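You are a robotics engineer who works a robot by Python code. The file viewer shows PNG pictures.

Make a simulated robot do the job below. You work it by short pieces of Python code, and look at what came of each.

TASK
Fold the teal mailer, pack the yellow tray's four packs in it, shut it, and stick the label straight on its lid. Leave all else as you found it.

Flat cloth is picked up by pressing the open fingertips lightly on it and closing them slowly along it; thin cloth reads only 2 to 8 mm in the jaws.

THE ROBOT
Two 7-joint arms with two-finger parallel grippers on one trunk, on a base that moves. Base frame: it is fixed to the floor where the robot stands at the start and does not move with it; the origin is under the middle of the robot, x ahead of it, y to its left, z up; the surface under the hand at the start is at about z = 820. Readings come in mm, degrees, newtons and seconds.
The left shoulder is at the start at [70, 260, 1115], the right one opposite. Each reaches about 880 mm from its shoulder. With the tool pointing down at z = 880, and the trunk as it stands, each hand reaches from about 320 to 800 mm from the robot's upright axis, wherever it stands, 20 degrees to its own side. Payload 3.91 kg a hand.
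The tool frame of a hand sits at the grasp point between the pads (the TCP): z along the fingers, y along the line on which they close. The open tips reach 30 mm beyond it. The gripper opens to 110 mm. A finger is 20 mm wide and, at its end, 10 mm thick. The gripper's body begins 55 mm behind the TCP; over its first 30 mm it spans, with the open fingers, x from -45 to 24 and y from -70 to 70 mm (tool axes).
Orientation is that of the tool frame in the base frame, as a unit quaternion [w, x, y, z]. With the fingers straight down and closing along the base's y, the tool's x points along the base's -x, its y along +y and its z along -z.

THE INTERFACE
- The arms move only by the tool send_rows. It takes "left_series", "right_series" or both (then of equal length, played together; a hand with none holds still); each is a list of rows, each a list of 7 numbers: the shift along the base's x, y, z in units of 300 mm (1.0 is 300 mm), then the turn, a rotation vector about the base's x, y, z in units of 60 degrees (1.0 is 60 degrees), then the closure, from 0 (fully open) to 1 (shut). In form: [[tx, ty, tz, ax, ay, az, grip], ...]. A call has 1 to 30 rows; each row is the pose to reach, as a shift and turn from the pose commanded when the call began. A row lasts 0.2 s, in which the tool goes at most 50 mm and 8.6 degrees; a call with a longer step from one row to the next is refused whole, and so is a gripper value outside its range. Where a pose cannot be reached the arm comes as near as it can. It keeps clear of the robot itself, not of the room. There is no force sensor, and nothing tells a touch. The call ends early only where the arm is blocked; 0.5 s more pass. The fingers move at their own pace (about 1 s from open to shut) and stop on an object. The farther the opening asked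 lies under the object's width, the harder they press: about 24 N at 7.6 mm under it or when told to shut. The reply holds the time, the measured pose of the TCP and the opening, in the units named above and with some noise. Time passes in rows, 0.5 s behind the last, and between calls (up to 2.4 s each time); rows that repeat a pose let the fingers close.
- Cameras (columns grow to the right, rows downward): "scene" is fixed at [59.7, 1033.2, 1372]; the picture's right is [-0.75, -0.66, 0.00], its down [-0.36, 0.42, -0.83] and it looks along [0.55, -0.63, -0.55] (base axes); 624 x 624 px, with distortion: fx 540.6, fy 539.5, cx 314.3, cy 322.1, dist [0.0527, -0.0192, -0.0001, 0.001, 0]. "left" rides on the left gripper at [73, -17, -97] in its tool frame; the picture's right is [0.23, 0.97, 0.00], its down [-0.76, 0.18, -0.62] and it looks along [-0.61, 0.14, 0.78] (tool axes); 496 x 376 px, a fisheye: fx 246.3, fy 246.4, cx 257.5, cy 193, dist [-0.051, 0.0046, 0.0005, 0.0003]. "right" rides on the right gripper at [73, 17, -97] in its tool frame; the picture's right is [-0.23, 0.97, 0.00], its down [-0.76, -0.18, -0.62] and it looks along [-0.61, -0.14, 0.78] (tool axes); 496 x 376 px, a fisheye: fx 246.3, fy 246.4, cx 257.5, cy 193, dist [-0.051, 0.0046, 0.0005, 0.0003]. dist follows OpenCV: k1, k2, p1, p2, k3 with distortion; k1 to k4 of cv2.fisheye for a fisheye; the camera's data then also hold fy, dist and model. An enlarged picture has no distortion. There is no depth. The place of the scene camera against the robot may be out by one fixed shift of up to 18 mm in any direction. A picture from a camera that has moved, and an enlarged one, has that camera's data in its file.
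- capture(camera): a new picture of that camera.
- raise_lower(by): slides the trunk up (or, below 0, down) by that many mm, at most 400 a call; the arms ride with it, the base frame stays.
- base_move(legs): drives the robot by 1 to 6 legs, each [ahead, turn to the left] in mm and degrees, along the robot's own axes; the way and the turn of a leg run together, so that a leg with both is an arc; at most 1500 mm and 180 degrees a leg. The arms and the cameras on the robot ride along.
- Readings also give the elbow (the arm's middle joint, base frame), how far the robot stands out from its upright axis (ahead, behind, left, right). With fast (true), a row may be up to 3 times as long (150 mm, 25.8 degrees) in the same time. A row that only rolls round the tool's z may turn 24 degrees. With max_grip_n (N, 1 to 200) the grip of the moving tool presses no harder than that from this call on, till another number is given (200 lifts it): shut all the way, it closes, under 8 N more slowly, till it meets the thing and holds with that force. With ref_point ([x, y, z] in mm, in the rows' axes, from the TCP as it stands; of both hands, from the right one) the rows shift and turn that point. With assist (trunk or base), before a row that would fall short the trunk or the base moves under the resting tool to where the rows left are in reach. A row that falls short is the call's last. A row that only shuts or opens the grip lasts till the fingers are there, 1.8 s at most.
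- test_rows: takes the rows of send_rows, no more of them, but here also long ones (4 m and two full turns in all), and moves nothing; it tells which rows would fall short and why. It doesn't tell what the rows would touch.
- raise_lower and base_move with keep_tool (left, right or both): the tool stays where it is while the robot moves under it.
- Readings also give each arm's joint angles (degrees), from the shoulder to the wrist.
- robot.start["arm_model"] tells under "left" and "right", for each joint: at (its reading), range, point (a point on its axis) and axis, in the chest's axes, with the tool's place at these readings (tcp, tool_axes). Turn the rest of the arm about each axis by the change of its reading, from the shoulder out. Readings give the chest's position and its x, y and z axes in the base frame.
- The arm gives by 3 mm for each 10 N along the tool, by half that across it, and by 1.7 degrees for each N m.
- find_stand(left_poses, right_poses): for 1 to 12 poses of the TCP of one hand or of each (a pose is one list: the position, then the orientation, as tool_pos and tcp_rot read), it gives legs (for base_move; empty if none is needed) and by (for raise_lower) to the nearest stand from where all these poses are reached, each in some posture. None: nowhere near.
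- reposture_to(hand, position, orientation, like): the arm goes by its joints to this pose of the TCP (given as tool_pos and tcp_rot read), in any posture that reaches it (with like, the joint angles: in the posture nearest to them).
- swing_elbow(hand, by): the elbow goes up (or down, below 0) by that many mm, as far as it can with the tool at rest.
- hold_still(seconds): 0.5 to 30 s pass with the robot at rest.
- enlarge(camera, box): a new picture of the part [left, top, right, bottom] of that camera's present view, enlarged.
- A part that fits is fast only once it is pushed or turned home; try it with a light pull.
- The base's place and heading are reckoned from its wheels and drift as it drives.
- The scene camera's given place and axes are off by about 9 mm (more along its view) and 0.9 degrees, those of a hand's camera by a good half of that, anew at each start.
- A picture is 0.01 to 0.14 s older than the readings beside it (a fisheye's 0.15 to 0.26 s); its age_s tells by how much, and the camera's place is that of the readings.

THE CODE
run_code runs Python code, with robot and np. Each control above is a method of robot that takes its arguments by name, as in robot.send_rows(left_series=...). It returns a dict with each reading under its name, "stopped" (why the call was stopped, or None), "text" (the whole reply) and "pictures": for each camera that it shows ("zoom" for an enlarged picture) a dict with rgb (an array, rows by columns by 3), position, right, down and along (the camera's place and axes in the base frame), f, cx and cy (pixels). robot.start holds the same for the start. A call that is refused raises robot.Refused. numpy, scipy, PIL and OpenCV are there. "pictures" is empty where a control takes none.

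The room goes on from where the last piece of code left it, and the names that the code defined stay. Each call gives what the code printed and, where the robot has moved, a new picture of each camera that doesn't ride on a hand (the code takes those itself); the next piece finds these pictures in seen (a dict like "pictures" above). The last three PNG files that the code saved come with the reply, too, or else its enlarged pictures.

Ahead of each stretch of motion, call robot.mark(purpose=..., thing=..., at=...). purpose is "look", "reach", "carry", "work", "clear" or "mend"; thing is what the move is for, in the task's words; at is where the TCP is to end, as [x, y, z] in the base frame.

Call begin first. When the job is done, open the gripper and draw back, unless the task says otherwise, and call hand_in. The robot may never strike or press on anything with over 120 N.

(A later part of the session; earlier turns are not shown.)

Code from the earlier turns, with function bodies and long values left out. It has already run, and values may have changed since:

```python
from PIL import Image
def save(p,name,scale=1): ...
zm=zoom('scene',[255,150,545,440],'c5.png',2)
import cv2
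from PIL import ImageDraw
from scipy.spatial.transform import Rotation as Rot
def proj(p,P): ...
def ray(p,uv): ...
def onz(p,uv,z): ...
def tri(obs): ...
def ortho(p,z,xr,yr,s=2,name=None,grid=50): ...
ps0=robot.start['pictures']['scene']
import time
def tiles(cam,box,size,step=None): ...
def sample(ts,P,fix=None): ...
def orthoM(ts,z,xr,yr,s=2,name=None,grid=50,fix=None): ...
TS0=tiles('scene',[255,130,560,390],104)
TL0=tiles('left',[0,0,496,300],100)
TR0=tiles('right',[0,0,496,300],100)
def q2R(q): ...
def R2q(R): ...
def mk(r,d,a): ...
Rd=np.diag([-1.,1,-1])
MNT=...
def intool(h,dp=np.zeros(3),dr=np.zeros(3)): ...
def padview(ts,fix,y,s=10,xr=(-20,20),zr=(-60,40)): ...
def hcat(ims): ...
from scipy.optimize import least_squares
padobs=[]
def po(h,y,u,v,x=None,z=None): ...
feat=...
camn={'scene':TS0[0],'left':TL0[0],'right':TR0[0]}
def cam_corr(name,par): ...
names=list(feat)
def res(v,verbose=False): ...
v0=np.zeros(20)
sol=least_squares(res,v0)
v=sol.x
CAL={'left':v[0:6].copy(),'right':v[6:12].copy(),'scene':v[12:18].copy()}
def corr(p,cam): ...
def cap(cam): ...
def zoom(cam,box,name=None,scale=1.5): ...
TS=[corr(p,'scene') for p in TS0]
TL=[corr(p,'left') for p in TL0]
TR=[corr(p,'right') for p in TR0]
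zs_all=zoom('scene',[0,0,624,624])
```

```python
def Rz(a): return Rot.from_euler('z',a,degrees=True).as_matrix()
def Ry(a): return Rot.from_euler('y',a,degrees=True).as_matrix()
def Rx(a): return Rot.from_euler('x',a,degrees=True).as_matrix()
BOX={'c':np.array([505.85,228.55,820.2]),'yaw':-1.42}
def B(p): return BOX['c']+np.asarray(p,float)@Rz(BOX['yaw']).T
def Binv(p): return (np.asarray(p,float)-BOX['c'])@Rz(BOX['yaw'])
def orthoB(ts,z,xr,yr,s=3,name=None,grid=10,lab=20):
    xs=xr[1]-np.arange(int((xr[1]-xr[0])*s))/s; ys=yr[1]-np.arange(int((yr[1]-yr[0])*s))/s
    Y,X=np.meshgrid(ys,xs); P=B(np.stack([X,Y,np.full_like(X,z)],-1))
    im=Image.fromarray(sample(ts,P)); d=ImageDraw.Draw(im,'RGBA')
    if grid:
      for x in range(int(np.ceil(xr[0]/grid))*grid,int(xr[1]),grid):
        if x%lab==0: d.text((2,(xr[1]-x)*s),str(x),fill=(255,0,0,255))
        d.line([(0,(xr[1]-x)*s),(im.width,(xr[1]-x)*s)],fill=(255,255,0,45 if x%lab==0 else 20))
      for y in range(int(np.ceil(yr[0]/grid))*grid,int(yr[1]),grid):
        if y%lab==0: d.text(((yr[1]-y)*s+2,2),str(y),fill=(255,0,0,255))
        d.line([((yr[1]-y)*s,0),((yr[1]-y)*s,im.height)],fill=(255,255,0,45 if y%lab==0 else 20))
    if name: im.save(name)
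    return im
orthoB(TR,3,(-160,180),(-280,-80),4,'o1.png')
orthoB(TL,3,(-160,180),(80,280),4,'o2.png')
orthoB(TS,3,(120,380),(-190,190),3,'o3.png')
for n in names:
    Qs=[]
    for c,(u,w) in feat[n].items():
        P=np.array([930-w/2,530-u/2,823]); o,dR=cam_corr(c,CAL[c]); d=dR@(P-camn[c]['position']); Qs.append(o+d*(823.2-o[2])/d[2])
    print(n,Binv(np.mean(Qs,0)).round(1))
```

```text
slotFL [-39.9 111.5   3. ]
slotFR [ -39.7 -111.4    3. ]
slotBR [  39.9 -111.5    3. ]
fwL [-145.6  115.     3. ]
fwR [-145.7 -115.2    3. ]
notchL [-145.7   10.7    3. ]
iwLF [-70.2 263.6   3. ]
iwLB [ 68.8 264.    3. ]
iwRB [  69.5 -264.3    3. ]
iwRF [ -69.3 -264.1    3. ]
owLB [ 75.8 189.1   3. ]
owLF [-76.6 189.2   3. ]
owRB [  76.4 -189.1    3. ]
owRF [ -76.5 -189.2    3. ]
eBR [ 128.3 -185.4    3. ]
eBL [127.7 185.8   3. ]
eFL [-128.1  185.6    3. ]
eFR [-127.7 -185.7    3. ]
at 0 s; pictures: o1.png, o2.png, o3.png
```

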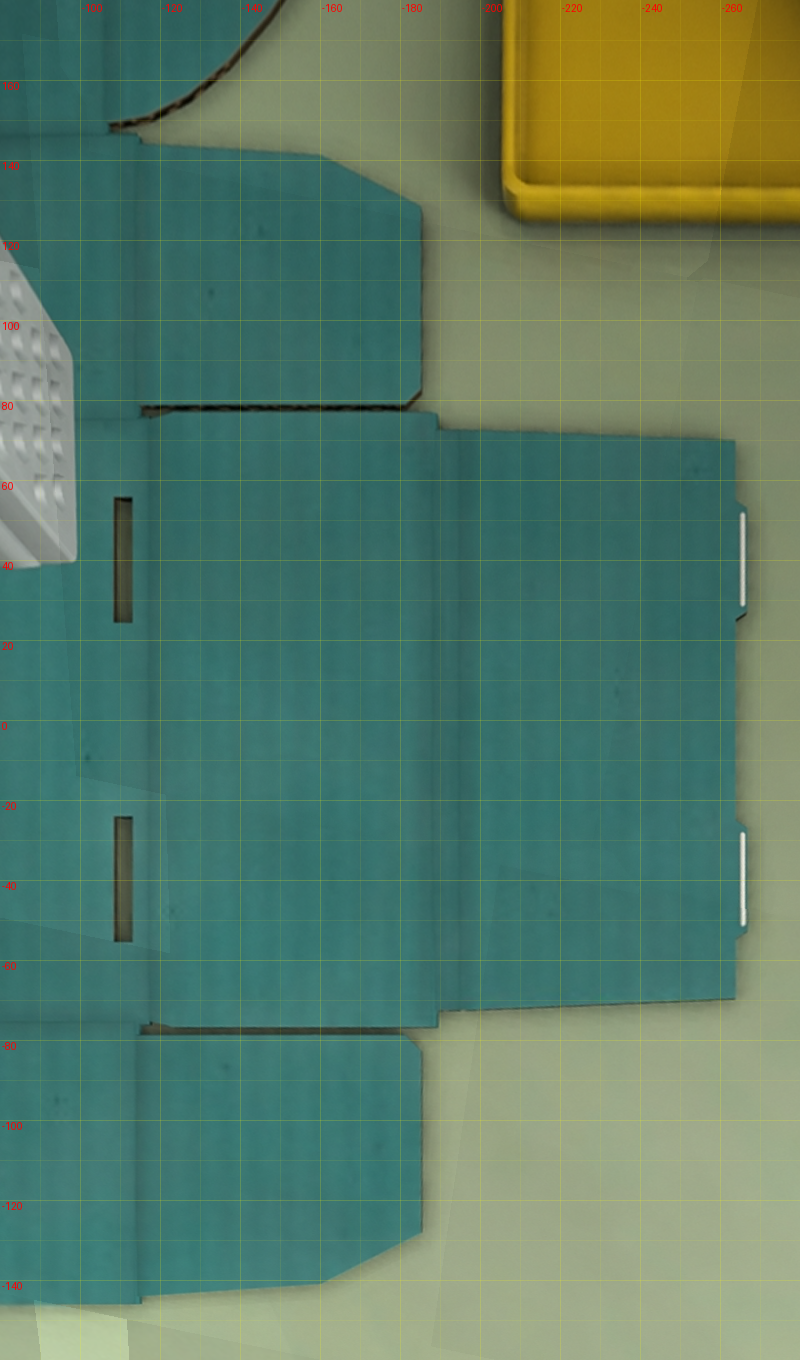

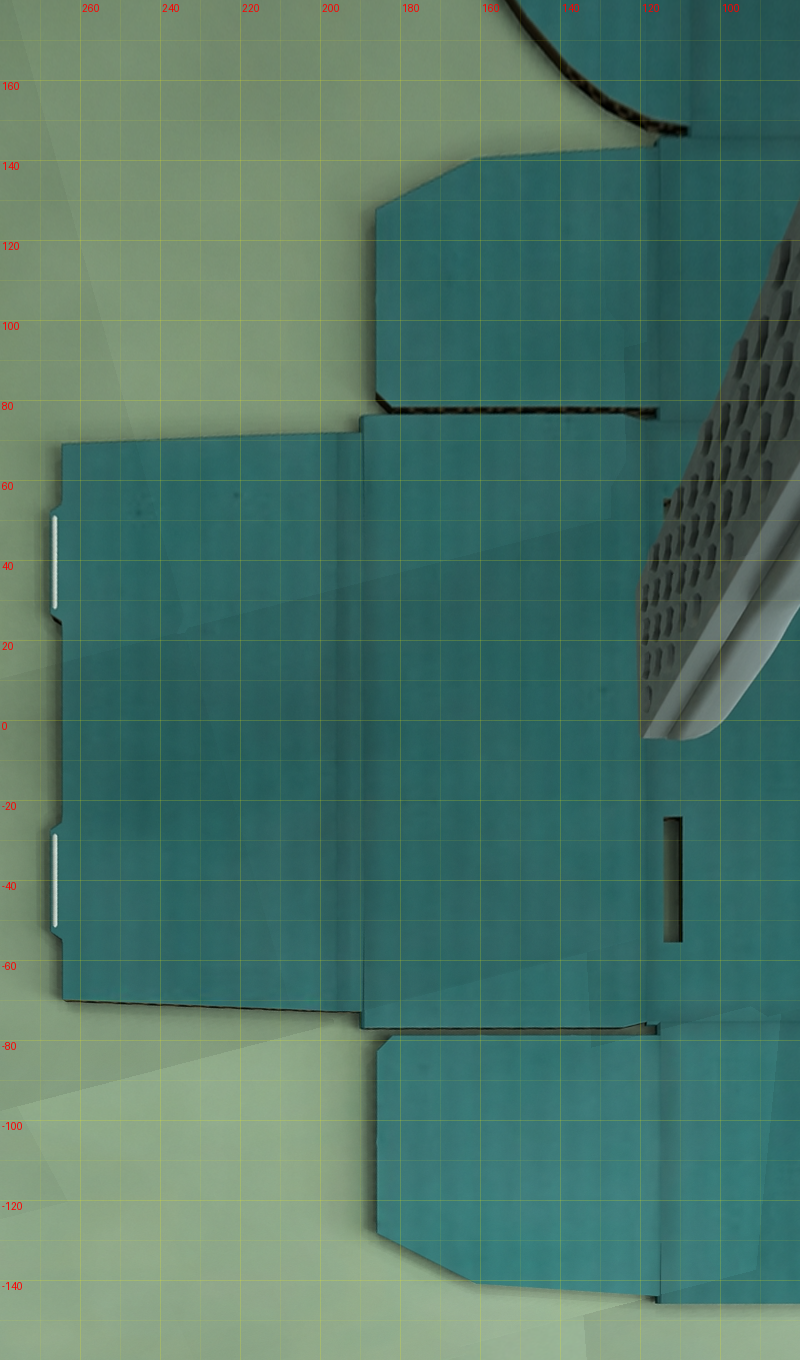

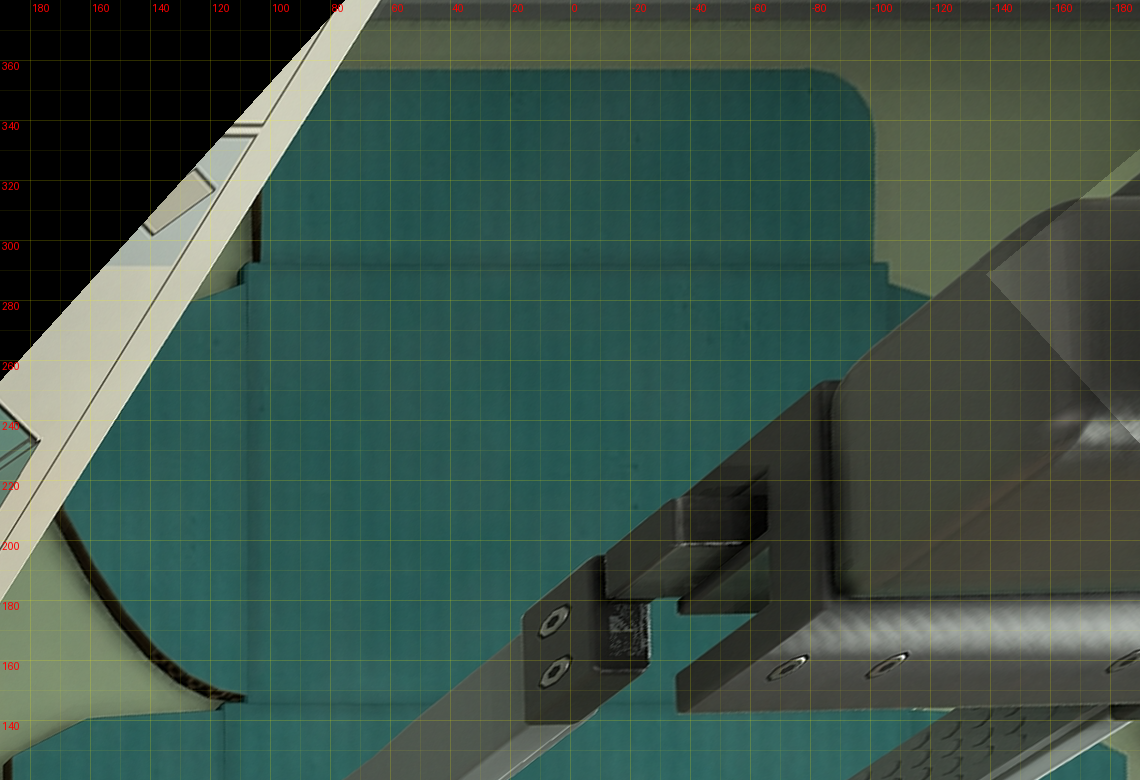

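```python
TS2=[corr(p,'scene') for p in tiles('scene',[325,110,470,325],104)]
def planeview(ts,O,U,V,ur,vr,s=5,grid=10,lab=20):
    us=ur[0]+np.arange(int((ur[1]-ur[0])*s))/s; vs=vr[0]+np.arange(int((vr[1]-vr[0])*s))/s
    A,Bv=np.meshgrid(us,vs); P=np.asarray(O,float)+A[...,None]*np.asarray(U,float)+Bv[...,None]*np.asarray(V,float)
    im=Image.fromarray(sample(ts,P)); d=ImageDraw.Draw(im,'RGBA')
    if grid:
      for u in range(int(np.ceil(ur[0]/grid))*grid,int(ur[1]),grid):
        d.line([((u-ur[0])*s,0),((u-ur[0])*s,im.height)],fill=(255,255,0,50))
        if u%lab==0:d.text(((u-ur[0])*s+1,1),str(u),fill=(255,0,0,255))
      for w in range(int(np.ceil(vr[0]/grid))*grid,int(vr[1]),grid):
        d.line([(0,(w-vr[0])*s),(im.width,(w-vr[0])*s)],fill=(255,255,0,50))
        if w%lab==0:d.text((1,(w-vr[0])*s+1),str(w),fill=(255,0,0,255))
    return im
Lp=np.array([457.0,438.0,962.2])
planeview(TS2,Lp+Rd@[10,0,0],-Rd[:,1],Rd[:,2],(-110,130),(-230,45),4.5).save('a1.png')
planeview(TS2,Lp+Rd@[0,65,0],Rd[:,0],Rd[:,2],(-70,70),(-130,45),6).save('a2.png')
zoom('scene',[335,245,415,325],'a3.png',1.6);
```

```text
at 0 s; pictures: a1.png, a2.png, a3.png
```

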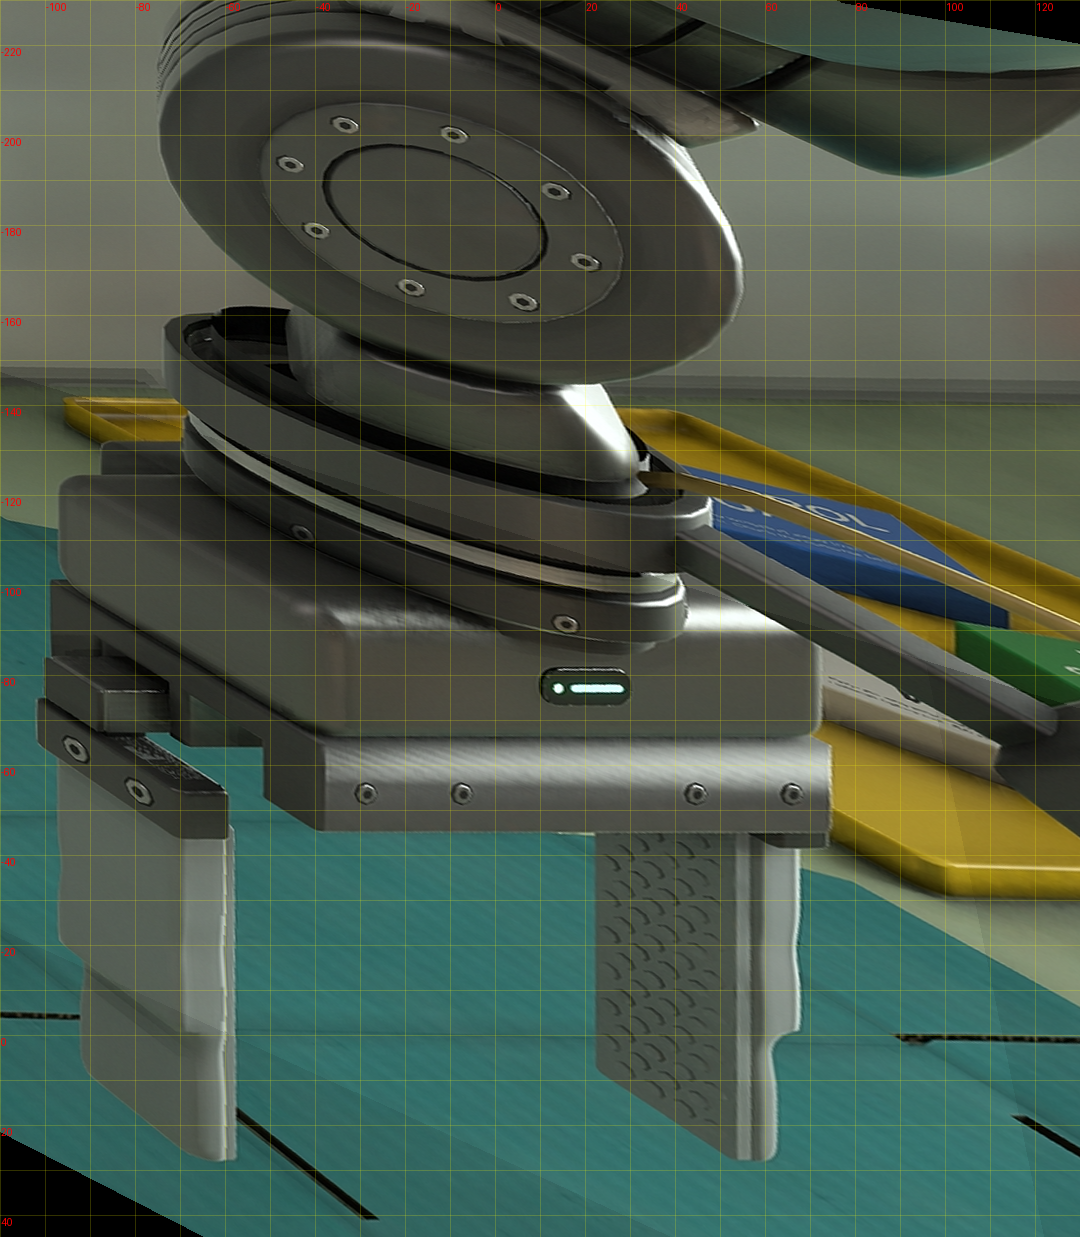

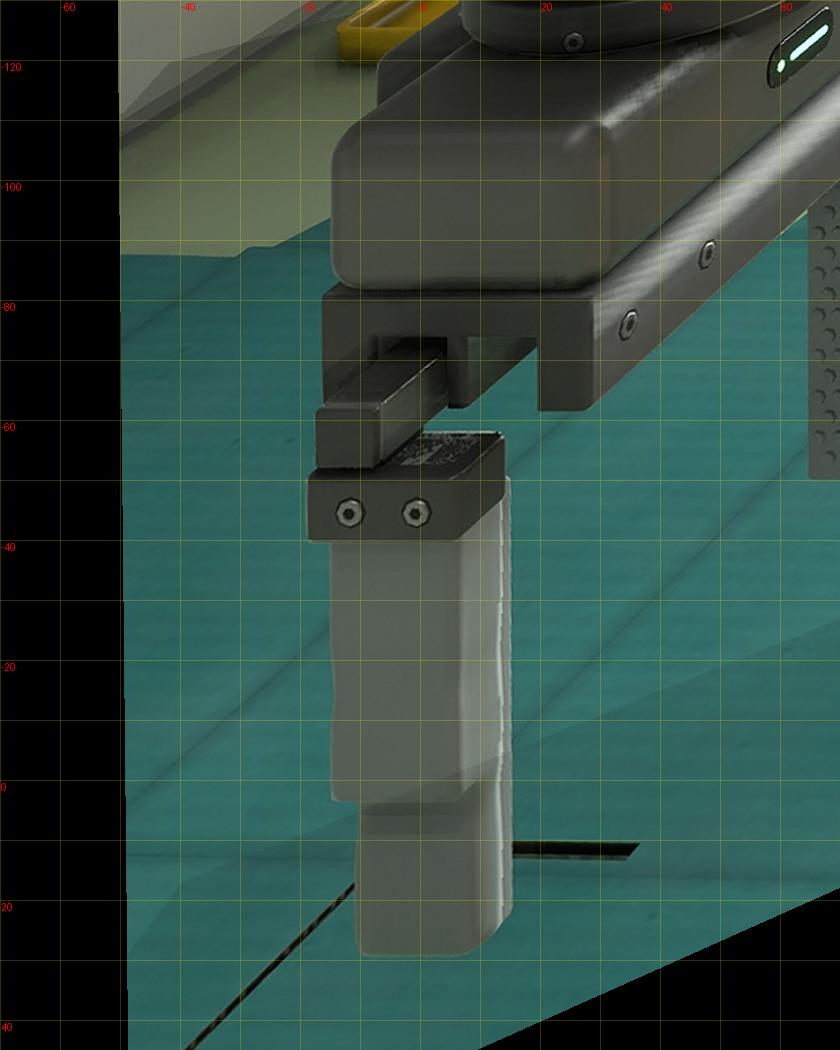

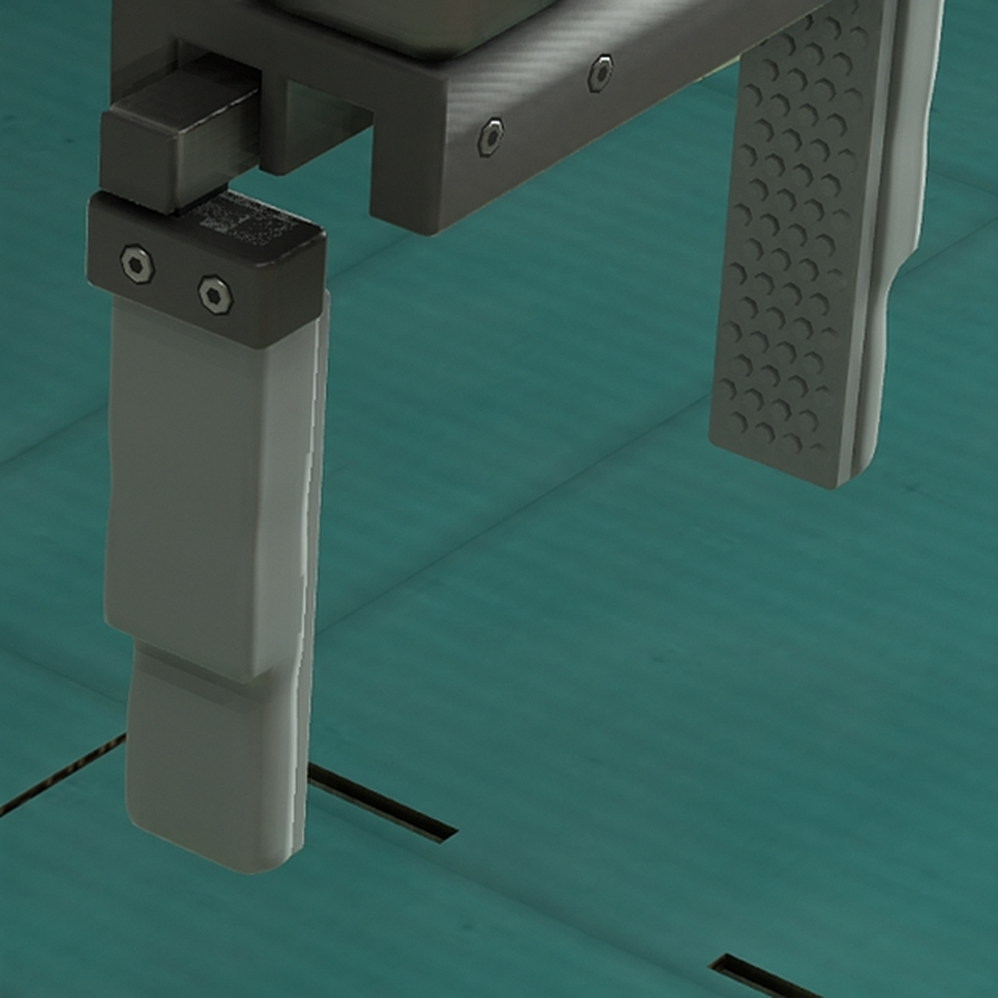

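```python
np.set_printoptions(suppress=True,precision=2,linewidth=160)
AM=robot.start['arm_model']
def rodr(a,t):
    K=np.array([[0,-a[2],a[1]],[a[2],0,-a[0]],[-a[1],a[0],0]]); return np.eye(3)+np.sin(t)*K+(1-np.cos(t))*K@K
AMn={h:dict(at=np.array(m['at']),rng=np.array(m['range']),pt=np.array(m['point']),ax=np.array([np.array(a)/np.linalg.norm(a) for a in m['axis']]),tcp=np.array(m['tcp']),R=np.array(m['tool_axes']).T) for h,m in AM.items()}
def fk(h,q):
    m=AMn[h]; R=np.eye(3); t=np.zeros(3); pts=[];axs=[]
    for i in range(7):
        pts.append(R@m['pt'][i]+t); axs.append(R@m['ax'][i])
        Ri=rodr(m['ax'][i],np.radians(q[i]-m['at'][i])); t=t+R@(m['pt'][i]-Ri@m['pt'][i]); R=R@Ri
    return R@m['tcp']+t,R@m['R'],np.array(pts),np.array(axs)
def ik(h,p,R,q0,iters=60,cen=0.3):
    m=AMn[h]; q=np.array(q0,float); lo,hi=m['rng'][:,0]+1,m['rng'][:,1]-1; mid=(lo+hi)/2; half=(hi-lo)/2
    for it in range(iters):
        pp,RR,pts,axs=fk(h,q); e=np.r_[p-pp,Rot.from_matrix(R@RR.T).as_rotvec()*200]
        J=np.vstack([np.cross(axs,pp-pts).T,axs.T*200])*np.pi/180
        n=np.linalg.norm(e); 
        if n>80:e=e*80/n
        Ji=J.T@np.linalg.inv(J@J.T+0.05*np.eye(6)); dq=Ji@e
        if it<iters-12:
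            g=-((q-mid)/half)**5*20*cen; dq+=(np.eye(7)-Ji@J)@g
        q=np.clip(q+np.clip(dq,-15,15),lo,hi)
    pp,RR,pts,axs=fk(h,q); err=np.linalg.norm(np.r_[p-pp,Rot.from_matrix(R@RR.T).as_rotvec()*200])
    return q,err,float(np.min(np.minimum(q-lo,hi-q))+1),pts
def tochest(p,R,head,dz=0,xy=(0,0)):
    Q=Rz(head); return Q.T@(np.asarray(p)-np.array([xy[0],xy[1],1115+dz])),Q.T@R
def ikw(h,p,R,head,dz=0,q0=None,xy=(0,0),**k):
    pc,Rc=tochest(p,R,head,dz,xy); q,err,mg,pts=ik(h,pc,Rc,AMn[h]['at'] if q0 is None else q0,**k)
    return q,err,mg,pts@Rz(head).T+np.array([xy[0],xy[1],1115+dz])
def bestik(h,p,R,head,dz=0,xy=(0,0),n=6):
    rng=np.random.default_rng(0); best=None
    for i in range(n):
        q0=AMn[h]['at'].copy() if i==0 else rng.uniform(AMn[h]['rng'][:,0],AMn[h]['rng'][:,1])*0.8
        r=ikw(h,p,R,head,dz,q0,xy)
        sc=r[2] if r[1]<1 else -r[1]
        if best is None or sc>best[0]: best=(sc,r)
    return best
def tool(yaw=0,lx=0,ly=0):
    # box-frame tool orientation: yaw about vertical, then the hand leans toward +X by lx, toward +Y by ly
    return Rz(BOX['yaw'])@Rx(-ly)@Ry(lx)@Rz(yaw)@Rd
def tcp_from(pt_box,R,tp): return B(pt_box)-R@np.asarray(tp,float)
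print(fk('left',AMn['left']['at'])[:2])
tests=[('left',[-120,45,0],(-90,0,0)),('left',[0,45,60],(-90,-30,0)),('left',[-40,220,0],(0,0,0)),('left',[200,130,0],(0,0,0)),('left',[0,0,0],(0,0,0)),('left',[0,0,0],(-90,0,20)),
('right',[20,-35,0],(90,0,-20)),('right',[20,-35,0],(-90,0,-20)),('right',[40,-15,0],(0,30,0)),('right',[0,-220,0],(0,0,0)),('right',[230,-130,0],(0,0,0)),('right',[180,-160,30],(0,0,-60)),('right',[110,-160,30],(0,0,-45)),('right',[300,-330,0],(0,0,0))]
for head,dz in ((0,0),(20,0),(20,100)):
    print('head',head,dz)
    for h,pb,a in tests:
        R=tool(*a); sc,r=bestik(h,tcp_from(pb,R,[0,0,30]),R,head,dz,n=4); print(h,pb,a,round(sc,1),r[0].round(0),r[3][3].round(0))
```

```text
(array([ 456.6,  437.6, -152.3]), array([[-1., -0.,  0.],
       [-0.,  1.,  0.],
       [ 0.,  0., -1.]]))
head 0 0
left [-120, 45, 0] (-90, 0, 0) 6.7 [ 122.   34. -140.  135.  -50.   -1.   88.] [ 358.  455. 1267.]
left [0, 45, 60] (-90, -30, 0) 2.6 [-54. 144.  43. 134. -52. -25.  87.] [ 343.  463. 1284.]
left [-40, 220, 0] (0, 0, 0) 13.8 [-52. 132.  25. 108. -50.  13. 139.] [ 294.  533. 1253.]
left [200, 130, 0] (0, 0, 0) -17.6 [  96.    8.  146.   27.   60.   54. -138.] [ 443.  328. 1130.]
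left [0, 0, 0] (0, 0, 0) -43.1 [ 122.  -22.  146.  110.   42.   14. -166.] [ 387.  134. 1283.]
left [0, 0, 0] (-90, 0, 20) 2.5 [-63. 145.  38. 109. -31.  18.  70.] [ 365.  464. 1240.]
right [20, -35, 0] (90, 0, -20) -199.2 [  62.  -22. -146.    3.   83.   95.  171.] [ 361. -102.  929.]
right [20, -35, 0] (-90, 0, -20) 6.2 [  94.  -17. -103.   62.  -59.   13.  -95.] [ 423. -122. 1136.]
right [40, -15, 0] (0, 30, 0) -200.0 [  71.  -22. -146.    7.    0.  110. -138.] [ 387. -103.  978.]
right [0, -220, 0] (0, 0, 0) 2.7 [ 112.   -7. -126.   91.  -51.   21. -169.] [ 421. -186. 1238.]
right [230, -130, 0] (0, 0, 0) -195.2 [  96.  -22. -146.    5.   -3.   73. -153.] [ 415. -103. 1123.]
right [180, -160, 30] (0, 0, -60) 6.7 [  91.    5. -140.   52.   26.   39. -165.] [ 449. -273. 1100.]
right [110, -160, 30] (0, 0, -45) 1.0 [ 105.    5. -140.   78.    5.   25. -171.] [ 442. -276. 1190.]
right [300, -330, 0] (0, 0, 0) -222.1 [ 101.   -3. -146.   18.   -1.   64. -167.] [ 444. -221. 1163.]
head 20 0
left [-120, 45, 0] (-90, 0, 0) 22.9 [ 112.   14. -124.  115.  -56.    9.   76.] [ 285.  450. 1242.]
left [0, 45, 60] (-90, -30, 0) -29.1 [  33.   -8.  -20.  116.    8. -114.  -95.] [215. 286. 820.]
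left [-40, 220, 0] (0, 0, 0) -28.3 [ 105.  -22.  120.   83.   68.   16. -169.] [ 348.  279. 1192.]
left [200, 130, 0] (0, 0, 0) -197.9 [  89.  -11.  146.    4.    6.   80. -171.] [ 348.  343. 1084.]
left [0, 0, 0] (0, 0, 0) -207.4 [ 121.  -22.  146.   96.   46.   20. -157.] [ 319.  259. 1278.]
left [0, 0, 0] (-90, 0, 20) -93.0 [  82.   -5. -143.   22.   83.  109.  171.] [ 340.  349. 1039.]
right [20, -35, 0] (90, 0, -20) -189.5 [  72.  -13. -111.    3.   83.  114.  171.] [436.   1. 991.]
right [20, -35, 0] (-90, 0, -20) 24.5 [  95.   12. -102.   91.  -59.    1.  -78.] [ 525. -139. 1141.]
right [40, -15, 0] (0, 30, 0) -34.2 [  79.  -16. -146.    3.   45.  107.  -96.] [ 439.   12. 1020.]
right [0, -220, 0] (0, 0, 0) 13.4 [ 109.   21. -119.  114.  -63.    7. -159.] [ 520. -205. 1216.]
right [230, -130, 0] (0, 0, 0) -82.2 [  96.   -8.  146.   25.   52.   61. -105.] [ 498.  -60. 1130.]
right [180, -160, 30] (0, 0, -60) -21.5 [ 101.    3.  146.   70.   83.   -9. -141.] [ 520. -126. 1159.]
right [110, -160, 30] (0, 0, -45) 4.5 [ 110.  -12.  142.   95.   79.   -8. -147.] [ 473.  -44. 1223.]
right [300, -330, 0] (0, 0, 0) -49.0 [  97.   10.  146.   27.   54.   58. -122.] [ 531. -172. 1132.]
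head 20 100
left [-120, 45, 0] (-90, 0, 0) -82.0 [  19.   -5.  -19.  112.    2. -114.  -93.] [131. 278. 868.]
left [0, 45, 60] (-90, -30, 0) 10.4 [  21.  -13.  -10.  111.  -13. -104.  -88.] [155. 240. 881.]
left [-40, 220, 0] (0, 0, 0) -38.2 [  88.  -22.  109.   75.   70.    4. -161.] [ 356.  284. 1194.]
left [200, 130, 0] (0, 0, 0) -242.3 [  73.   -7.  146.    3.    4.   82. -171.] [ 320.  362. 1083.]
left [0, 0, 0] (0, 0, 0) -179.8 [ 66. -22. 146.   3. -83. 114.  63.] [ 316.  258. 1044.]
left [0, 0, 0] (-90, 0, 20) -23.4 [  32.  -20.   -0.   81.    7. -114. -106.] [224. 222. 931.]
right [20, -35, 0] (90, 0, -20) -241.8 [ 65. -21. 146.   3. -83. 114.   9.] [ 409.    1. 1040.]
right [20, -35, 0] (-90, 0, -20) 26.8 [  81.   11. -100.   84.  -57.   -8.  -89.] [ 520. -136. 1154.]
right [40, -15, 0] (0, 30, 0) -102.6 [  81.  -18. -146.   18.   -8.   87. -147.] [ 435.   23. 1136.]
right [0, -220, 0] (0, 0, 0) 8.3 [  95.   20. -121.  107.  -61.   -3. -164.] [ 533. -192. 1233.]
right [230, -130, 0] (0, 0, 0) -107.8 [  85.   -7.  146.   18.   35.   62. -118.] [ 496.  -65. 1155.]
right [180, -160, 30] (0, 0, -60) -12.2 [  85.    2.  141.   53.   83.  -20. -135.] [ 518. -127. 1157.]
right [110, -160, 30] (0, 0, -45) 3.5 [  95.  -13.  137.   85.   80.  -18. -145.] [ 486.  -35. 1227.]
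right [300, -330, 0] (0, 0, 0) -96.5 [  86.   11.  146.   21.   39.   58. -133.] [ 528. -178. 1163.]
at 0 s; pictures: none, as the robot has not moved
```

```python
def jac(h,q):
    pp,RR,pts,axs=fk(h,q); return pp,RR,pts,np.vstack([np.cross(axs,pp-pts).T,axs.T*200])*np.pi/180
def ikfree(h,p,R,q,iters=40):
    q=np.array(q,float)
    for it in range(iters):
        pp,RR,pts,J=jac(h,q); e=np.r_[p-pp,cv2.Rodrigues(R@RR.T)[0].ravel()*200]; n=np.linalg.norm(e)
        if n<0.3: return q,n,J,pts
        if n>100:e=e*100/n
        q=q+np.clip(J.T@np.linalg.solve(J@J.T+0.02*np.eye(6),e),-20,20)
    return q,n,J,pts
wrap=lambda a:(a+180)%360-180
def margin(h,q):
    r=AMn[h]['rng']; return float(np.min(np.minimum(q-r[:,0],r[:,1]-q)))
def manifold(h,p,R,head,dz=0,xy=(0,0),step=6):
    pc,Rc=tochest(p,R,head,dz,xy); out=[]
    seeds=[[100,20,-110,90,-55,10,0],[60,20,-60,90,-20,-60,0]]
    for s in seeds[:1]:
        q,n,J,pts=ikfree(h,pc,Rc,s,80)
        if n>1:
            q,n,J,pts=ikfree(h,pc,Rc,seeds[1],80)
            if n>1: return out
        d=None; qs=q.copy()
        for i in range(170):
            N=np.linalg.svd(J)[2][-1]
            if d is not None and N@d<0:N=-N
            d=N; q,n,J,pts=ikfree(h,pc,Rc,q+N*step,8)
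            if n>1: break
            for qq in (wrap(q),wrap(q*np.array([1,-1,1,1,1,1,1])+np.array([180,180,180,0,0,0,0]))):
                out.append((margin(h,qq),qq,pts[3]@Rz(head).T+np.array([xy[0],xy[1],1115+dz])))
            if i>10 and np.abs(wrap(q-qs)).max()<step*0.6: break
    return out
def best2(h,p,R,head,dz=0,xy=(0,0)):
    m=manifold(h,p,R,head,dz,xy); o=[]
    for br in (0,1):
        c=[x for x in m if (x[1][1]>90 or x[1][1]<-90)==bool(br)]
        o.append(max(c,key=lambda x:x[0]) if c else (-99,np.zeros(7),np.zeros(3)))
    return o
q=AMn['left']['at']; print(fk('left',q)[0],fk('left',wrap(q*np.array([1,-1,1,1,1,1,1])+np.array([180,180,180,0,0,0,0])))[0])
t0=time.time()
for head,dz in ((0,0),(15,0)):
    print('head',head,dz)
    for h,pb,a in tests:
        R=tool(*a); o=best2(h,tcp_from(pb,R,[0,0,30]),R,head,dz); print(h,pb,a,*[f'| {x[0]:.0f} {x[1].round(0)} {x[2].round(0)}' for x in o if x[0]>-15])
print(time.time()-t0)
```

```text
[ 456.6  437.6 -152.3] [ 456.58  437.64 -152.32]
head 0 0
left [-120, 45, 0] (-90, 0, 0) | 9 [ 121.   35. -138.  135.  -52.   -1.   88.] [ 358.  460. 1260.] | 4 [-61. 143.  46. 135. -56.  -1.  88.] [ 358.  469. 1248.]
left [0, 45, 60] (-90, -30, 0) | 10 [ 124.   37. -135.  134.  -54.  -25.   87.] [ 343.  469. 1275.] | 6 [-60. 140.  53. 135. -61. -25.  87.] [ 345.  484. 1251.]
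left [-40, 220, 0] (0, 0, 0) | 14 [ 115.   58. -129.  106.  -70.    8.  134.] [ 280.  566. 1192.] | 14 [-51. 133.  22. 108. -47.  14. 139.] [ 297.  527. 1261.]
left [200, 130, 0] (0, 0, 0) | -2 [  97.    7.  149.   28.   59.   54. -140.] [ 444.  325. 1131.]
left [0, 0, 0] (0, 0, 0) | 8 [ 103.   31. -111.  107.  -73.    7.  164.] [ 403.  431. 1181.] | -5 [-70. 152.  57. 108. -63.  10. 166.] [ 401.  416. 1217.]
left [0, 0, 0] (-90, 0, 20) | 30 [ 103.   44. -115.  108.  -54.   14.   64.] [ 358.  502. 1169.] | 2 [-64. 143.  41. 109. -34.  17.  70.] [ 364.  470. 1233.]
right [20, -35, 0] (90, 0, -20) | 6 [ 91. -17. -97.  59. -65.   9.  80.] [ 424. -122. 1120.]
right [20, -35, 0] (-90, 0, -20) | 6 [  91.  -17.  -97.   59.  -65.    9. -100.] [ 423. -122. 1120.]
right [40, -15, 0] (0, 30, 0)
right [0, -220, 0] (0, 0, 0) | 9 [ 119.  -13. -138.   93.  -34.   25. -162.] [ 400. -156. 1271.]
right [230, -130, 0] (0, 0, 0)
right [180, -160, 30] (0, 0, -60) | 31 [ 79.   8. -84.  46. -44.  35. 138.] [ 442. -283. 1044.]
right [110, -160, 30] (0, 0, -45) | 25 [ 78.  12. -76.  70. -59.  10. 147.] [ 440. -312. 1045.]
right [300, -330, 0] (0, 0, 0)
head 15 0
left [-120, 45, 0] (-90, 0, 0) | 23 [ 112.   20. -124.  120.  -58.    6.   79.] [ 304.  462. 1237.] | -9 [-75. 156.  68. 120. -69.   4.  78.] [ 304.  481. 1198.]
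left [0, 45, 60] (-90, -30, 0) | 25 [ 113.   23. -118.  119.  -57.  -19.   76.] [ 292.  477. 1241.] | -7 [-72. 154.  70. 119. -64. -21.  75.] [ 293.  489. 1214.]
left [-40, 220, 0] (0, 0, 0) | 19 [ 108.   33. -125.   90.  -65.   15.  129.] [ 262.  530. 1201.] | -2 [-68. 149.  47.  91. -58.  18. 132.] [ 265.  520. 1220.]
left [200, 130, 0] (0, 0, 0)
left [0, 0, 0] (0, 0, 0) | 17 [ 104.    8. -115.   89.  -67.   15.  154.] [ 350.  392. 1195.]
left [0, 0, 0] (-90, 0, 20) | 31 [ 102.   20. -116.   90.  -51.   22.   58.] [ 320.  464. 1177.] | -13 [-78. 160.  64.  90. -51.  22.  58.] [ 320.  464. 1177.]
right [20, -35, 0] (90, 0, -20) | 28 [  97.    5. -107.   86.  -55.    5.  100.] [ 500. -136. 1155.]
right [20, -35, 0] (-90, 0, -20) | 27 [  98.    4. -107.   86.  -54.    6.  -80.] [ 499. -136. 1158.]
right [40, -15, 0] (0, 30, 0) | -15 [  85.  -24. -162.   10.    0.   98. -137.] [ 421.   10. 1058.]
right [0, -220, 0] (0, 0, 0) | 14 [ 116.    9. -132.  109.  -47.   13. -158.] [ 480. -180. 1263.]
right [230, -130, 0] (0, 0, 0)
right [180, -160, 30] (0, 0, -60) | 31 [ 67.  34. -65.  73. -50.  18. 141.] [ 482. -337. 1000.] | -12 [ -78.  158.   20.   75.   39.   22. -163.] [ 510. -266. 1163.]
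right [110, -160, 30] (0, 0, -45) | 17 [ 69.  35. -63.  91. -63.   1. 155.] [ 485. -339. 1013.] | -5 [ -71.  152.   39.   97.   -0.   14. -176.] [ 497. -300. 1207.]
right [300, -330, 0] (0, 0, 0)
4.401865243911743
at 0 s; pictures: none, as the robot has not moved
```

```python
lib=r'''
from scipy.spatial.transform import Slerp
from scipy.interpolate import PchipInterpolator
from scipy.spatial import cKDTree
# W: world (start) frame -> the frame the robot reckons in
WR={'R':np.eye(3),'t':np.zeros(3)}
def w2r(p): return WR['R']@np.asarray(p,float)+WR['t']
def r2w(p): return WR['R'].T@(np.asarray(p,float)-WR['t'])
def rv(R): return Rot.from_matrix(R).as_rotvec(degrees=True)
def fromrv(v): return Rot.from_rotvec(v,degrees=True).as_matrix()
def meas(h,r=None):
    r=r or LAST; return r2w(r[h+'_tool_pos']),WR['R'].T@q2R(r[h+'_tcp_rot']),r[h+'_width']
def sync(hs=('left','right')):
    for h in hs:
        p,R,w=meas(h); CMD[h]=(p,R,CMD[h][2])
def status(r=None):
    r=r or LAST
    for h in ('left','right'):
        p,R,w=meas(h,r); Q=Rz(BOX['yaw']).T
        print(h,'tipB',Binv(p+R@[0,0,30]).round(1),'meas-cmd',(Q@(p-CMD[h][0])).round(1),(Q@rv(R@CMD[h][1].T)).round(1),'w',w,'q',np.round(r[h+'_joint angles']).astype(int))
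    print('t',r['clock'],'stopped',r['stopped'],'chest',r['chest position'])
def P(pt,R,w,tp=(0,0,30)):
    return (B(pt)-R@np.asarray(tp,float),R,float(w))
def interp(a,b,s):
    return (a[0]+(b[0]-a[0])*s,fromrv(rv(b[1]@a[1].T)*s)@a[1],a[2]+(b[2]-a[2])*s)
def spline(start,wps,v=40,wv=7.5,n=None,ease=True,gv=22):
    """smooth path through the waypoints; at most v mm and wv degrees a row"""
    K=[start]+list(wps)
    def cost(a,b): return max(np.linalg.norm(b[0]-a[0])/v,np.linalg.norm(rv(b[1]@a[1].T))/wv,abs(b[2]-a[2])/gv,1e-3)
    T=np.r_[0,np.cumsum([cost(a,b) for a,b in zip(K,K[1:])])]
    qs=[Rot.from_matrix(k[1]).as_quat() for k in K]
    for i in range(1,len(qs)):
        if qs[i]@qs[i-1]<0: qs[i]=-qs[i]
    f=PchipInterpolator(T,np.array([np.r_[k[0],q,k[2]] for k,q in zip(K,qs)]))
    tt=np.linspace(0,T[-1],400); D=f(tt); S=[(d[:3],Rot.from_quat(d[3:7]).as_matrix(),d[7]) for d in D]
    L=np.r_[0,np.cumsum([max(np.linalg.norm(b[0]-a[0])/v,np.linalg.norm(rv(b[1]@a[1].T))/wv,abs(b[2]-a[2])/gv,1e-7) for a,b in zip(S,S[1:])])]
    n0=max(1,int(np.ceil(L[-1]+(1 if ease and L[-1]>1.5 else 0)))); n=max(n or 0,n0)
    wts=np.ones(n)
    if ease and n>2: wts[0]=wts[-1]=0.5
    out=[]
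    for s in np.cumsum(wts)/wts.sum()*L[-1]:
        d=f(np.interp(s,L,tt)); out.append((d[:3],Rot.from_quat(d[3:7]).as_matrix(),float(d[7])))
    out[-1]=K[-1]; return out
def torows(h,poses):
    p0,R0,_=CMD[h]
    return [[*map(float,WR['R']@(p-p0)/300),*map(float,WR['R']@rv(R@R0.T)/60),float(np.clip(1-w/110,0,1))] for p,R,w in poses]
def padto(left,right):
    n=max(len(left or []),len(right or []))
    return [(list(s)+[s[-1]]*(n-len(s))) if s else None for s in (left,right)]
def test(left=None,right=None):
    left,right=padto(left,right); a={}
    for h,s in (('left',left),('right',right)):
        if s:
            if len(s)>30: s=[s[i] for i in np.linspace(0,len(s)-1,30).round().astype(int)]
            a[h+'_series']=torows(h,s)
    print('TEST:',robot.test_rows(**a)['text'])
def go(left=None,right=None,quiet=False,**kw):
    global LAST
    left,right=padto(left,right); n=len(left or right); k=int(np.ceil(n/30)); m=int(np.ceil(n/k))
    for i in range(0,n,m):
        a={h+'_series':torows(h,s[i:i+m]) for h,s in (('left',left),('right',right)) if s}
        r=robot.send_rows(**a,**kw); LAST=r; LOG.append(r['text'])
        for h,s in (('left',left),('right',right)):
            if s: CMD[h]=s[i:i+m][-1]
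        if r['stopped']:
            print('STOPPED',r['text']); status(); raise RuntimeError('stopped')
    extra=[l for l in r['text'].split('\n') if l.split(':')[0] not in r]
    if extra: print(extra)
    if not quiet: status()
    return r
def mark(purpose,thing,pose): robot.mark(purpose=purpose,thing=thing,at=[float(round(x,1)) for x in w2r(pose[0])])
# ---- hand model
def boxpts(x,y,z,d=4):
    g=[np.linspace(a,b,max(2,int((b-a)/d)+1)) for a,b in (x,y,z)]; G=np.stack(np.meshgrid(*g,indexing='ij'),-1)
    m=np.zeros(G.shape[:3],bool); m[[0,-1]]=True; m[:,[0,-1]]=True; m[:,:,[0,-1]]=True; return G[m]
def cylpts(r,z0,z1): return np.array([[r*np.cos(a),r*np.sin(a),z] for a in np.linspace(0,6.28,36) for z in np.arange(z0,z1+1,7)])
_F=np.vstack([boxpts((-10,10),(0,10),(0,30),2.5),boxpts((-11,11),(0,15),(-42,0),3),boxpts((-13,13),(0,16),(-56,-42))])
_sp=np.random.default_rng(0).normal(size=(400,3)); _sp/=np.linalg.norm(_sp,axis=1)[:,None]
_Bd=np.vstack([boxpts((-24,24),(-58,58),(-105,-55),5),boxpts((-45,-24),(-35,35),(-105,-55),5),cylpts(40,-145,-105),_sp*48+[0,0,-190]])
def handparts(h,pose):
    p,R,w=pose; w=max(w,0); c,M=MNT[h]
    cam=np.vstack([boxpts((-18,18),(-18,18),(-30,4),6)@M.T+c,np.linspace([35,c[1]/2,-125],c+[10,0,-15],8)])
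    d={'f+':_F+[0,w/2,0],'f-':_F*[1,-1,1]-[0,w/2,0],'body':_Bd,'cam':cam}
    return {k:v@R.T+p for k,v in d.items()}
def handpts(h,pose): return np.vstack(list(handparts(h,pose).values()))
def handgap(a,b): return float(cKDTree(handpts('left',a)).query(handpts('right',b))[0].min())
# ---- box model: each panel has a frame (origin, u along the hinge, v away from it, n inner normal)
ANG=dict(F=0,Bk=0,FL=0,FR=0,BL=0,BR=0,SL=0,SR=0,TL=0,TR=0,IL=0,IR=0,Lid=0,Tuck=0,DL=0,DR=0)
def panels(A=None):
    A={**ANG,**(A or {})}; out={}
    def child(par,o,u,vv,a):
        O,U,V,N=par; O2=O+o[0]*U+o[1]*V; U2=u[0]*U+u[1]*V; V0=vv[0]*U+vv[1]*V; a=np.radians(a)
        return (O2,U2,V0*np.cos(a)+N*np.sin(a),N*np.cos(a)-V0*np.sin(a))
    base=(np.array([0,0,1.5]),np.array([1.,0,0]),np.array([0,1.,0]),np.array([0,0,1.]))
    out['base']=(base,[(-75,-118),(75,-118),(75,118),(-75,118)])
    F=child(base,(-75,0),(0,1),(-1,0),A['F']); K=child(base,(75,0),(0,1),(1,0),A['Bk'])
    out['F']=(F,[(-115,0),(115,0),(115,70.7),(10.7,70.7),(7.5,63),(0,60),(-7.5,63),(-10.7,70.7),(-115,70.7)])
    out['Bk']=(K,[(-115,0),(115,0),(115,71),(-115,71)])
    ear=[(3.5,0),(69,0),(66,46),(53,70.7),(7,70.7),(3.5,67)]
    lid=child(K,(0,71),(1,0),(0,1),A['Lid']); out['Lid']=(lid,[(-107,0),(107,0),(107,146),(-107,146)])
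    out['Tuck']=(child(lid,(0,146),(1,0),(0,1),A['Tuck']),[(-102,0),(102,0),(102,43),(96,58),(80,65),(-80,65),(-96,58),(-102,43)])
    for s,n in ((1,'L'),(-1,'R')):
        out['F'+n]=(child(F,(s*114.9,0),(0,1),(s,0),A['F'+n]),ear); out['B'+n]=(child(K,(s*114.9,0),(0,1),(s,0),A['B'+n]),ear)
        S=child(base,(0,s*118),(1,0),(0,s),A['S'+n]); out['S'+n]=(S,[(-76.5,0),(76.5,0),(76.5,71.2),(-76.5,71.2)])
        T=child(S,(0,71.2),(1,0),(0,1),A['T'+n]); out['T'+n]=(T,[(-72.5,0),(72.5,0),(72.5,6.5),(-72.5,6.5)])
        out['I'+n]=(child(T,(0,6.5),(1,0),(0,1),A['I'+n]),[(-72.5,0),(72.5,0),(69.5,68.3),(54.5,68.3),(53,71.3),(27,71.3),(25.5,68.3),(-25.5,68.3),(-27,71.3),(-53,71.3),(-54.5,68.3),(-69.5,68.3)])
        out['D'+n]=(child(lid,(s*107,0),(0,1),(s,0),A['D'+n]),DUST)
    return out
DUST=[(3,0),(5,11),(10,22),(20,35),(32,46),(48,56),(65,64),(122,64),(140,0)]
def ppt(name,uv,A=None,n=0):
    (O,U,V,N),_=panels(A)[name]; return O+uv[0]*U+uv[1]*V+n*N
def paneldist(pts,A=None):
    """distance of world points to each panel's surface"""
    Q=Binv(pts); out={}
    for k,((O,U,V,N),poly) in panels(A).items():
        uv=np.stack([(Q-O)@U,(Q-O)@V],1); n=np.abs((Q-O)@N)-1.5; pl=np.array(poly,float); a=pl; b=np.roll(pl,-1,0)
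        d=uv[:,None]-a; e=b-a; t=np.clip((d*e).sum(-1)/(e*e).sum(-1),0,1); de=np.linalg.norm(d-t[...,None]*e,axis=-1).min(1)
        ins=(((a[:,1]>uv[:,1:2])!=(b[:,1]>uv[:,1:2]))&(uv[:,0:1]<a[:,0]+(uv[:,1:2]-a[:,1])*e[:,0]/np.where(e[:,1]==0,1e-9,e[:,1]))).sum(1)%2==1
        out[k]=float(np.where(ins,n,np.hypot(de,np.maximum(n,0))).min())
    return out
def clear(h,poses,A=None,lim=8,every=1):
    res={}
    for i,ps in enumerate(poses):
        if i%every and i!=len(poses)-1: continue
        a=A[i] if isinstance(A,list) else A
        for part,pts in handparts(h,ps).items():
            d=paneldist(pts,a); d['table']=float(pts[:,2].min()-BOX['c'][2])
            for k,x in d.items():
                if x<lim and x<res.get((part,k),(99,))[0]: res[(part,k)]=(round(x,1),i)
    print(h,'near:',res)
def overlay(p,A=None,name=None,scale=1.5,only=None,hands=False):
    im=Image.fromarray(p['rgb']); im=im.resize((int(im.width*scale),int(im.height*scale)),Image.LANCZOS); d=ImageDraw.Draw(im,'RGBA')
    for k,((O,U,V,N),poly) in panels(A).items():
        if only and k not in only: continue
        side=1.5*np.sign((Binv(p['position'])-O)@N); pl=np.array(poly+[poly[0]],float)
        pl=np.vstack([np.linspace(a,b,8) for a,b in zip(pl,pl[1:])]); Wp=B(O+pl[:,:1]*U+pl[:,1:]*V+side*N)
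        ok=(Wp-p['position'])@p['along']>5; uv=(proj(p,Wp)+0.5)*scale-0.5
        for a,b,o1,o2 in zip(uv,uv[1:],ok,ok[1:]):
            if o1 and o2 and np.abs(np.r_[a,b]).max()<1e4: d.line([tuple(a),tuple(b)],fill=(255,60,60,170))
    if name: im.save(name)
    return im
def corr(p,cam):
    if p.get('fixed'): return p
    q=dict(p); par=CAL[cam]; C=np.array([p['right'],p['down'],p['along']]).T; dR=fromrv(par[3:])
    if cam=='scene': C2=dR@SC0[1]; q['position']=SC0[0]+par[:3]
    else:
        Rt=C@MNT[cam][1].T; C2=WR['R'].T@Rt@dR@MNT[cam][1]; q['position']=r2w(p['position']+Rt@par[:3])
    q['right'],q['down'],q['along']=C2[:,0],C2[:,1],C2[:,2]; q['fixed']=True; q['cam']=cam; return q
def zoomat(cam,ptsB,name=None,scale=1.5,pad=8):
    p=NOM[cam] if cam=='scene' else cap(cam); uv=proj(p,B(np.atleast_2d(ptsB))); H,W=p['rgb'].shape[:2]
    lo,hi=uv.min(0)-pad,uv.max(0)+pad; s=min(max(hi-lo),H); c=(lo+hi)/2; a=np.clip(c-s/2,0,[W-s,H-s])
    return zoom(cam,[a[0],a[1],a[0]+s,a[1]+s],name,scale)
def joints(h,poses,head=None,dz=0,every=1):
    head=LAST['robot x, y, heading'][2] if head is None else head
    for i,ps in enumerate(poses):
        if i%every and i!=len(poses)-1: continue
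        o=best2(h,ps[0],ps[1],head,dz)[0]; print(h,i,'margin %.0f'%o[0],o[1].round(0),o[2].round(0))
'''
open('lib.py','w').write(lib); exec(lib)
SC0=(ps0['position'].copy(),np.array([ps0['right'],ps0['down'],ps0['along']]).T)
NOM={'scene':corr(ps0,'scene')}
LAST=robot.start; LOG=[]
CMD={'left':(np.array([457.0,438.0,962.2]),Rd.copy(),110.),'right':(np.array([456.6,-2.2,1063.0]),Rd.copy(),110.)}
overlay(corr(zm,'scene'),name='a1.png',scale=2)
RH=tool(-90,0,25); hold=P([15,35,3],RH,60,(10,0,30)); print('hold low z',handpts('left',hold)[:,2].min())
hov=P([15,45,70],RH,60,(10,0,30))
R0=tool(0,0,0); l0=P([-146,-10,0],R0,70,(-10,0,30)); l1=P([-63,-10,72],R0,70,(-10,0,30))
for head in (10,15,20):
    print(head); joints('left',[hov,hold],head); joints('right',[l0,l1],head)
print(handgap(hold,l0),handgap(hold,l1))
```

```text
hold low z 823.2
10
left 0 margin 31 [ 110.   32. -116.   92.  -53.   32.   56.] [ 307.  500. 1216.]
left 1 margin 32 [ 101.   32. -115.   91.  -51.   25.   54.] [ 322.  498. 1168.]
right 0 margin -2 [  93.  -24.  -94.   79.  -86.    4. -155.] [ 408.   -5. 1133.]
right 1 margin 0 [ 106.  -23.  -98.   66.  -83.   19. -170.] [ 405.  -17. 1203.]
15
left 0 margin 30 [ 108.   25. -115.   86.  -54.   34.   53.] [ 297.  485. 1213.]
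left 1 margin 33 [ 100.   24. -114.   85.  -51.   28.   51.] [ 310.  482. 1167.]
right 0 margin 4 [  98.  -19.  -99.   87.  -78.    8. -147.] [ 428.    4. 1159.]
right 1 margin 7 [ 109.  -16. -104.   77.  -75.   23. -160.] [ 427.  -18. 1227.]
20
left 0 margin 11 [ 98.  17. -96.  73. -73.  29.  40.] [ 294.  471. 1166.]
left 1 margin 15 [ 92.  16. -97.  73. -69.  24.  39.] [ 300.  467. 1122.]
right 0 margin 9 [ 101.  -14. -103.   94.  -74.    9. -140.] [ 446.   15. 1175.]
right 1 margin 13 [ 112.  -10. -107.   85.  -71.   23. -153.] [ 448.  -15. 1242.]
69.66066404414505 19.37310788165752
at 0 s; pictures: a1.png
```

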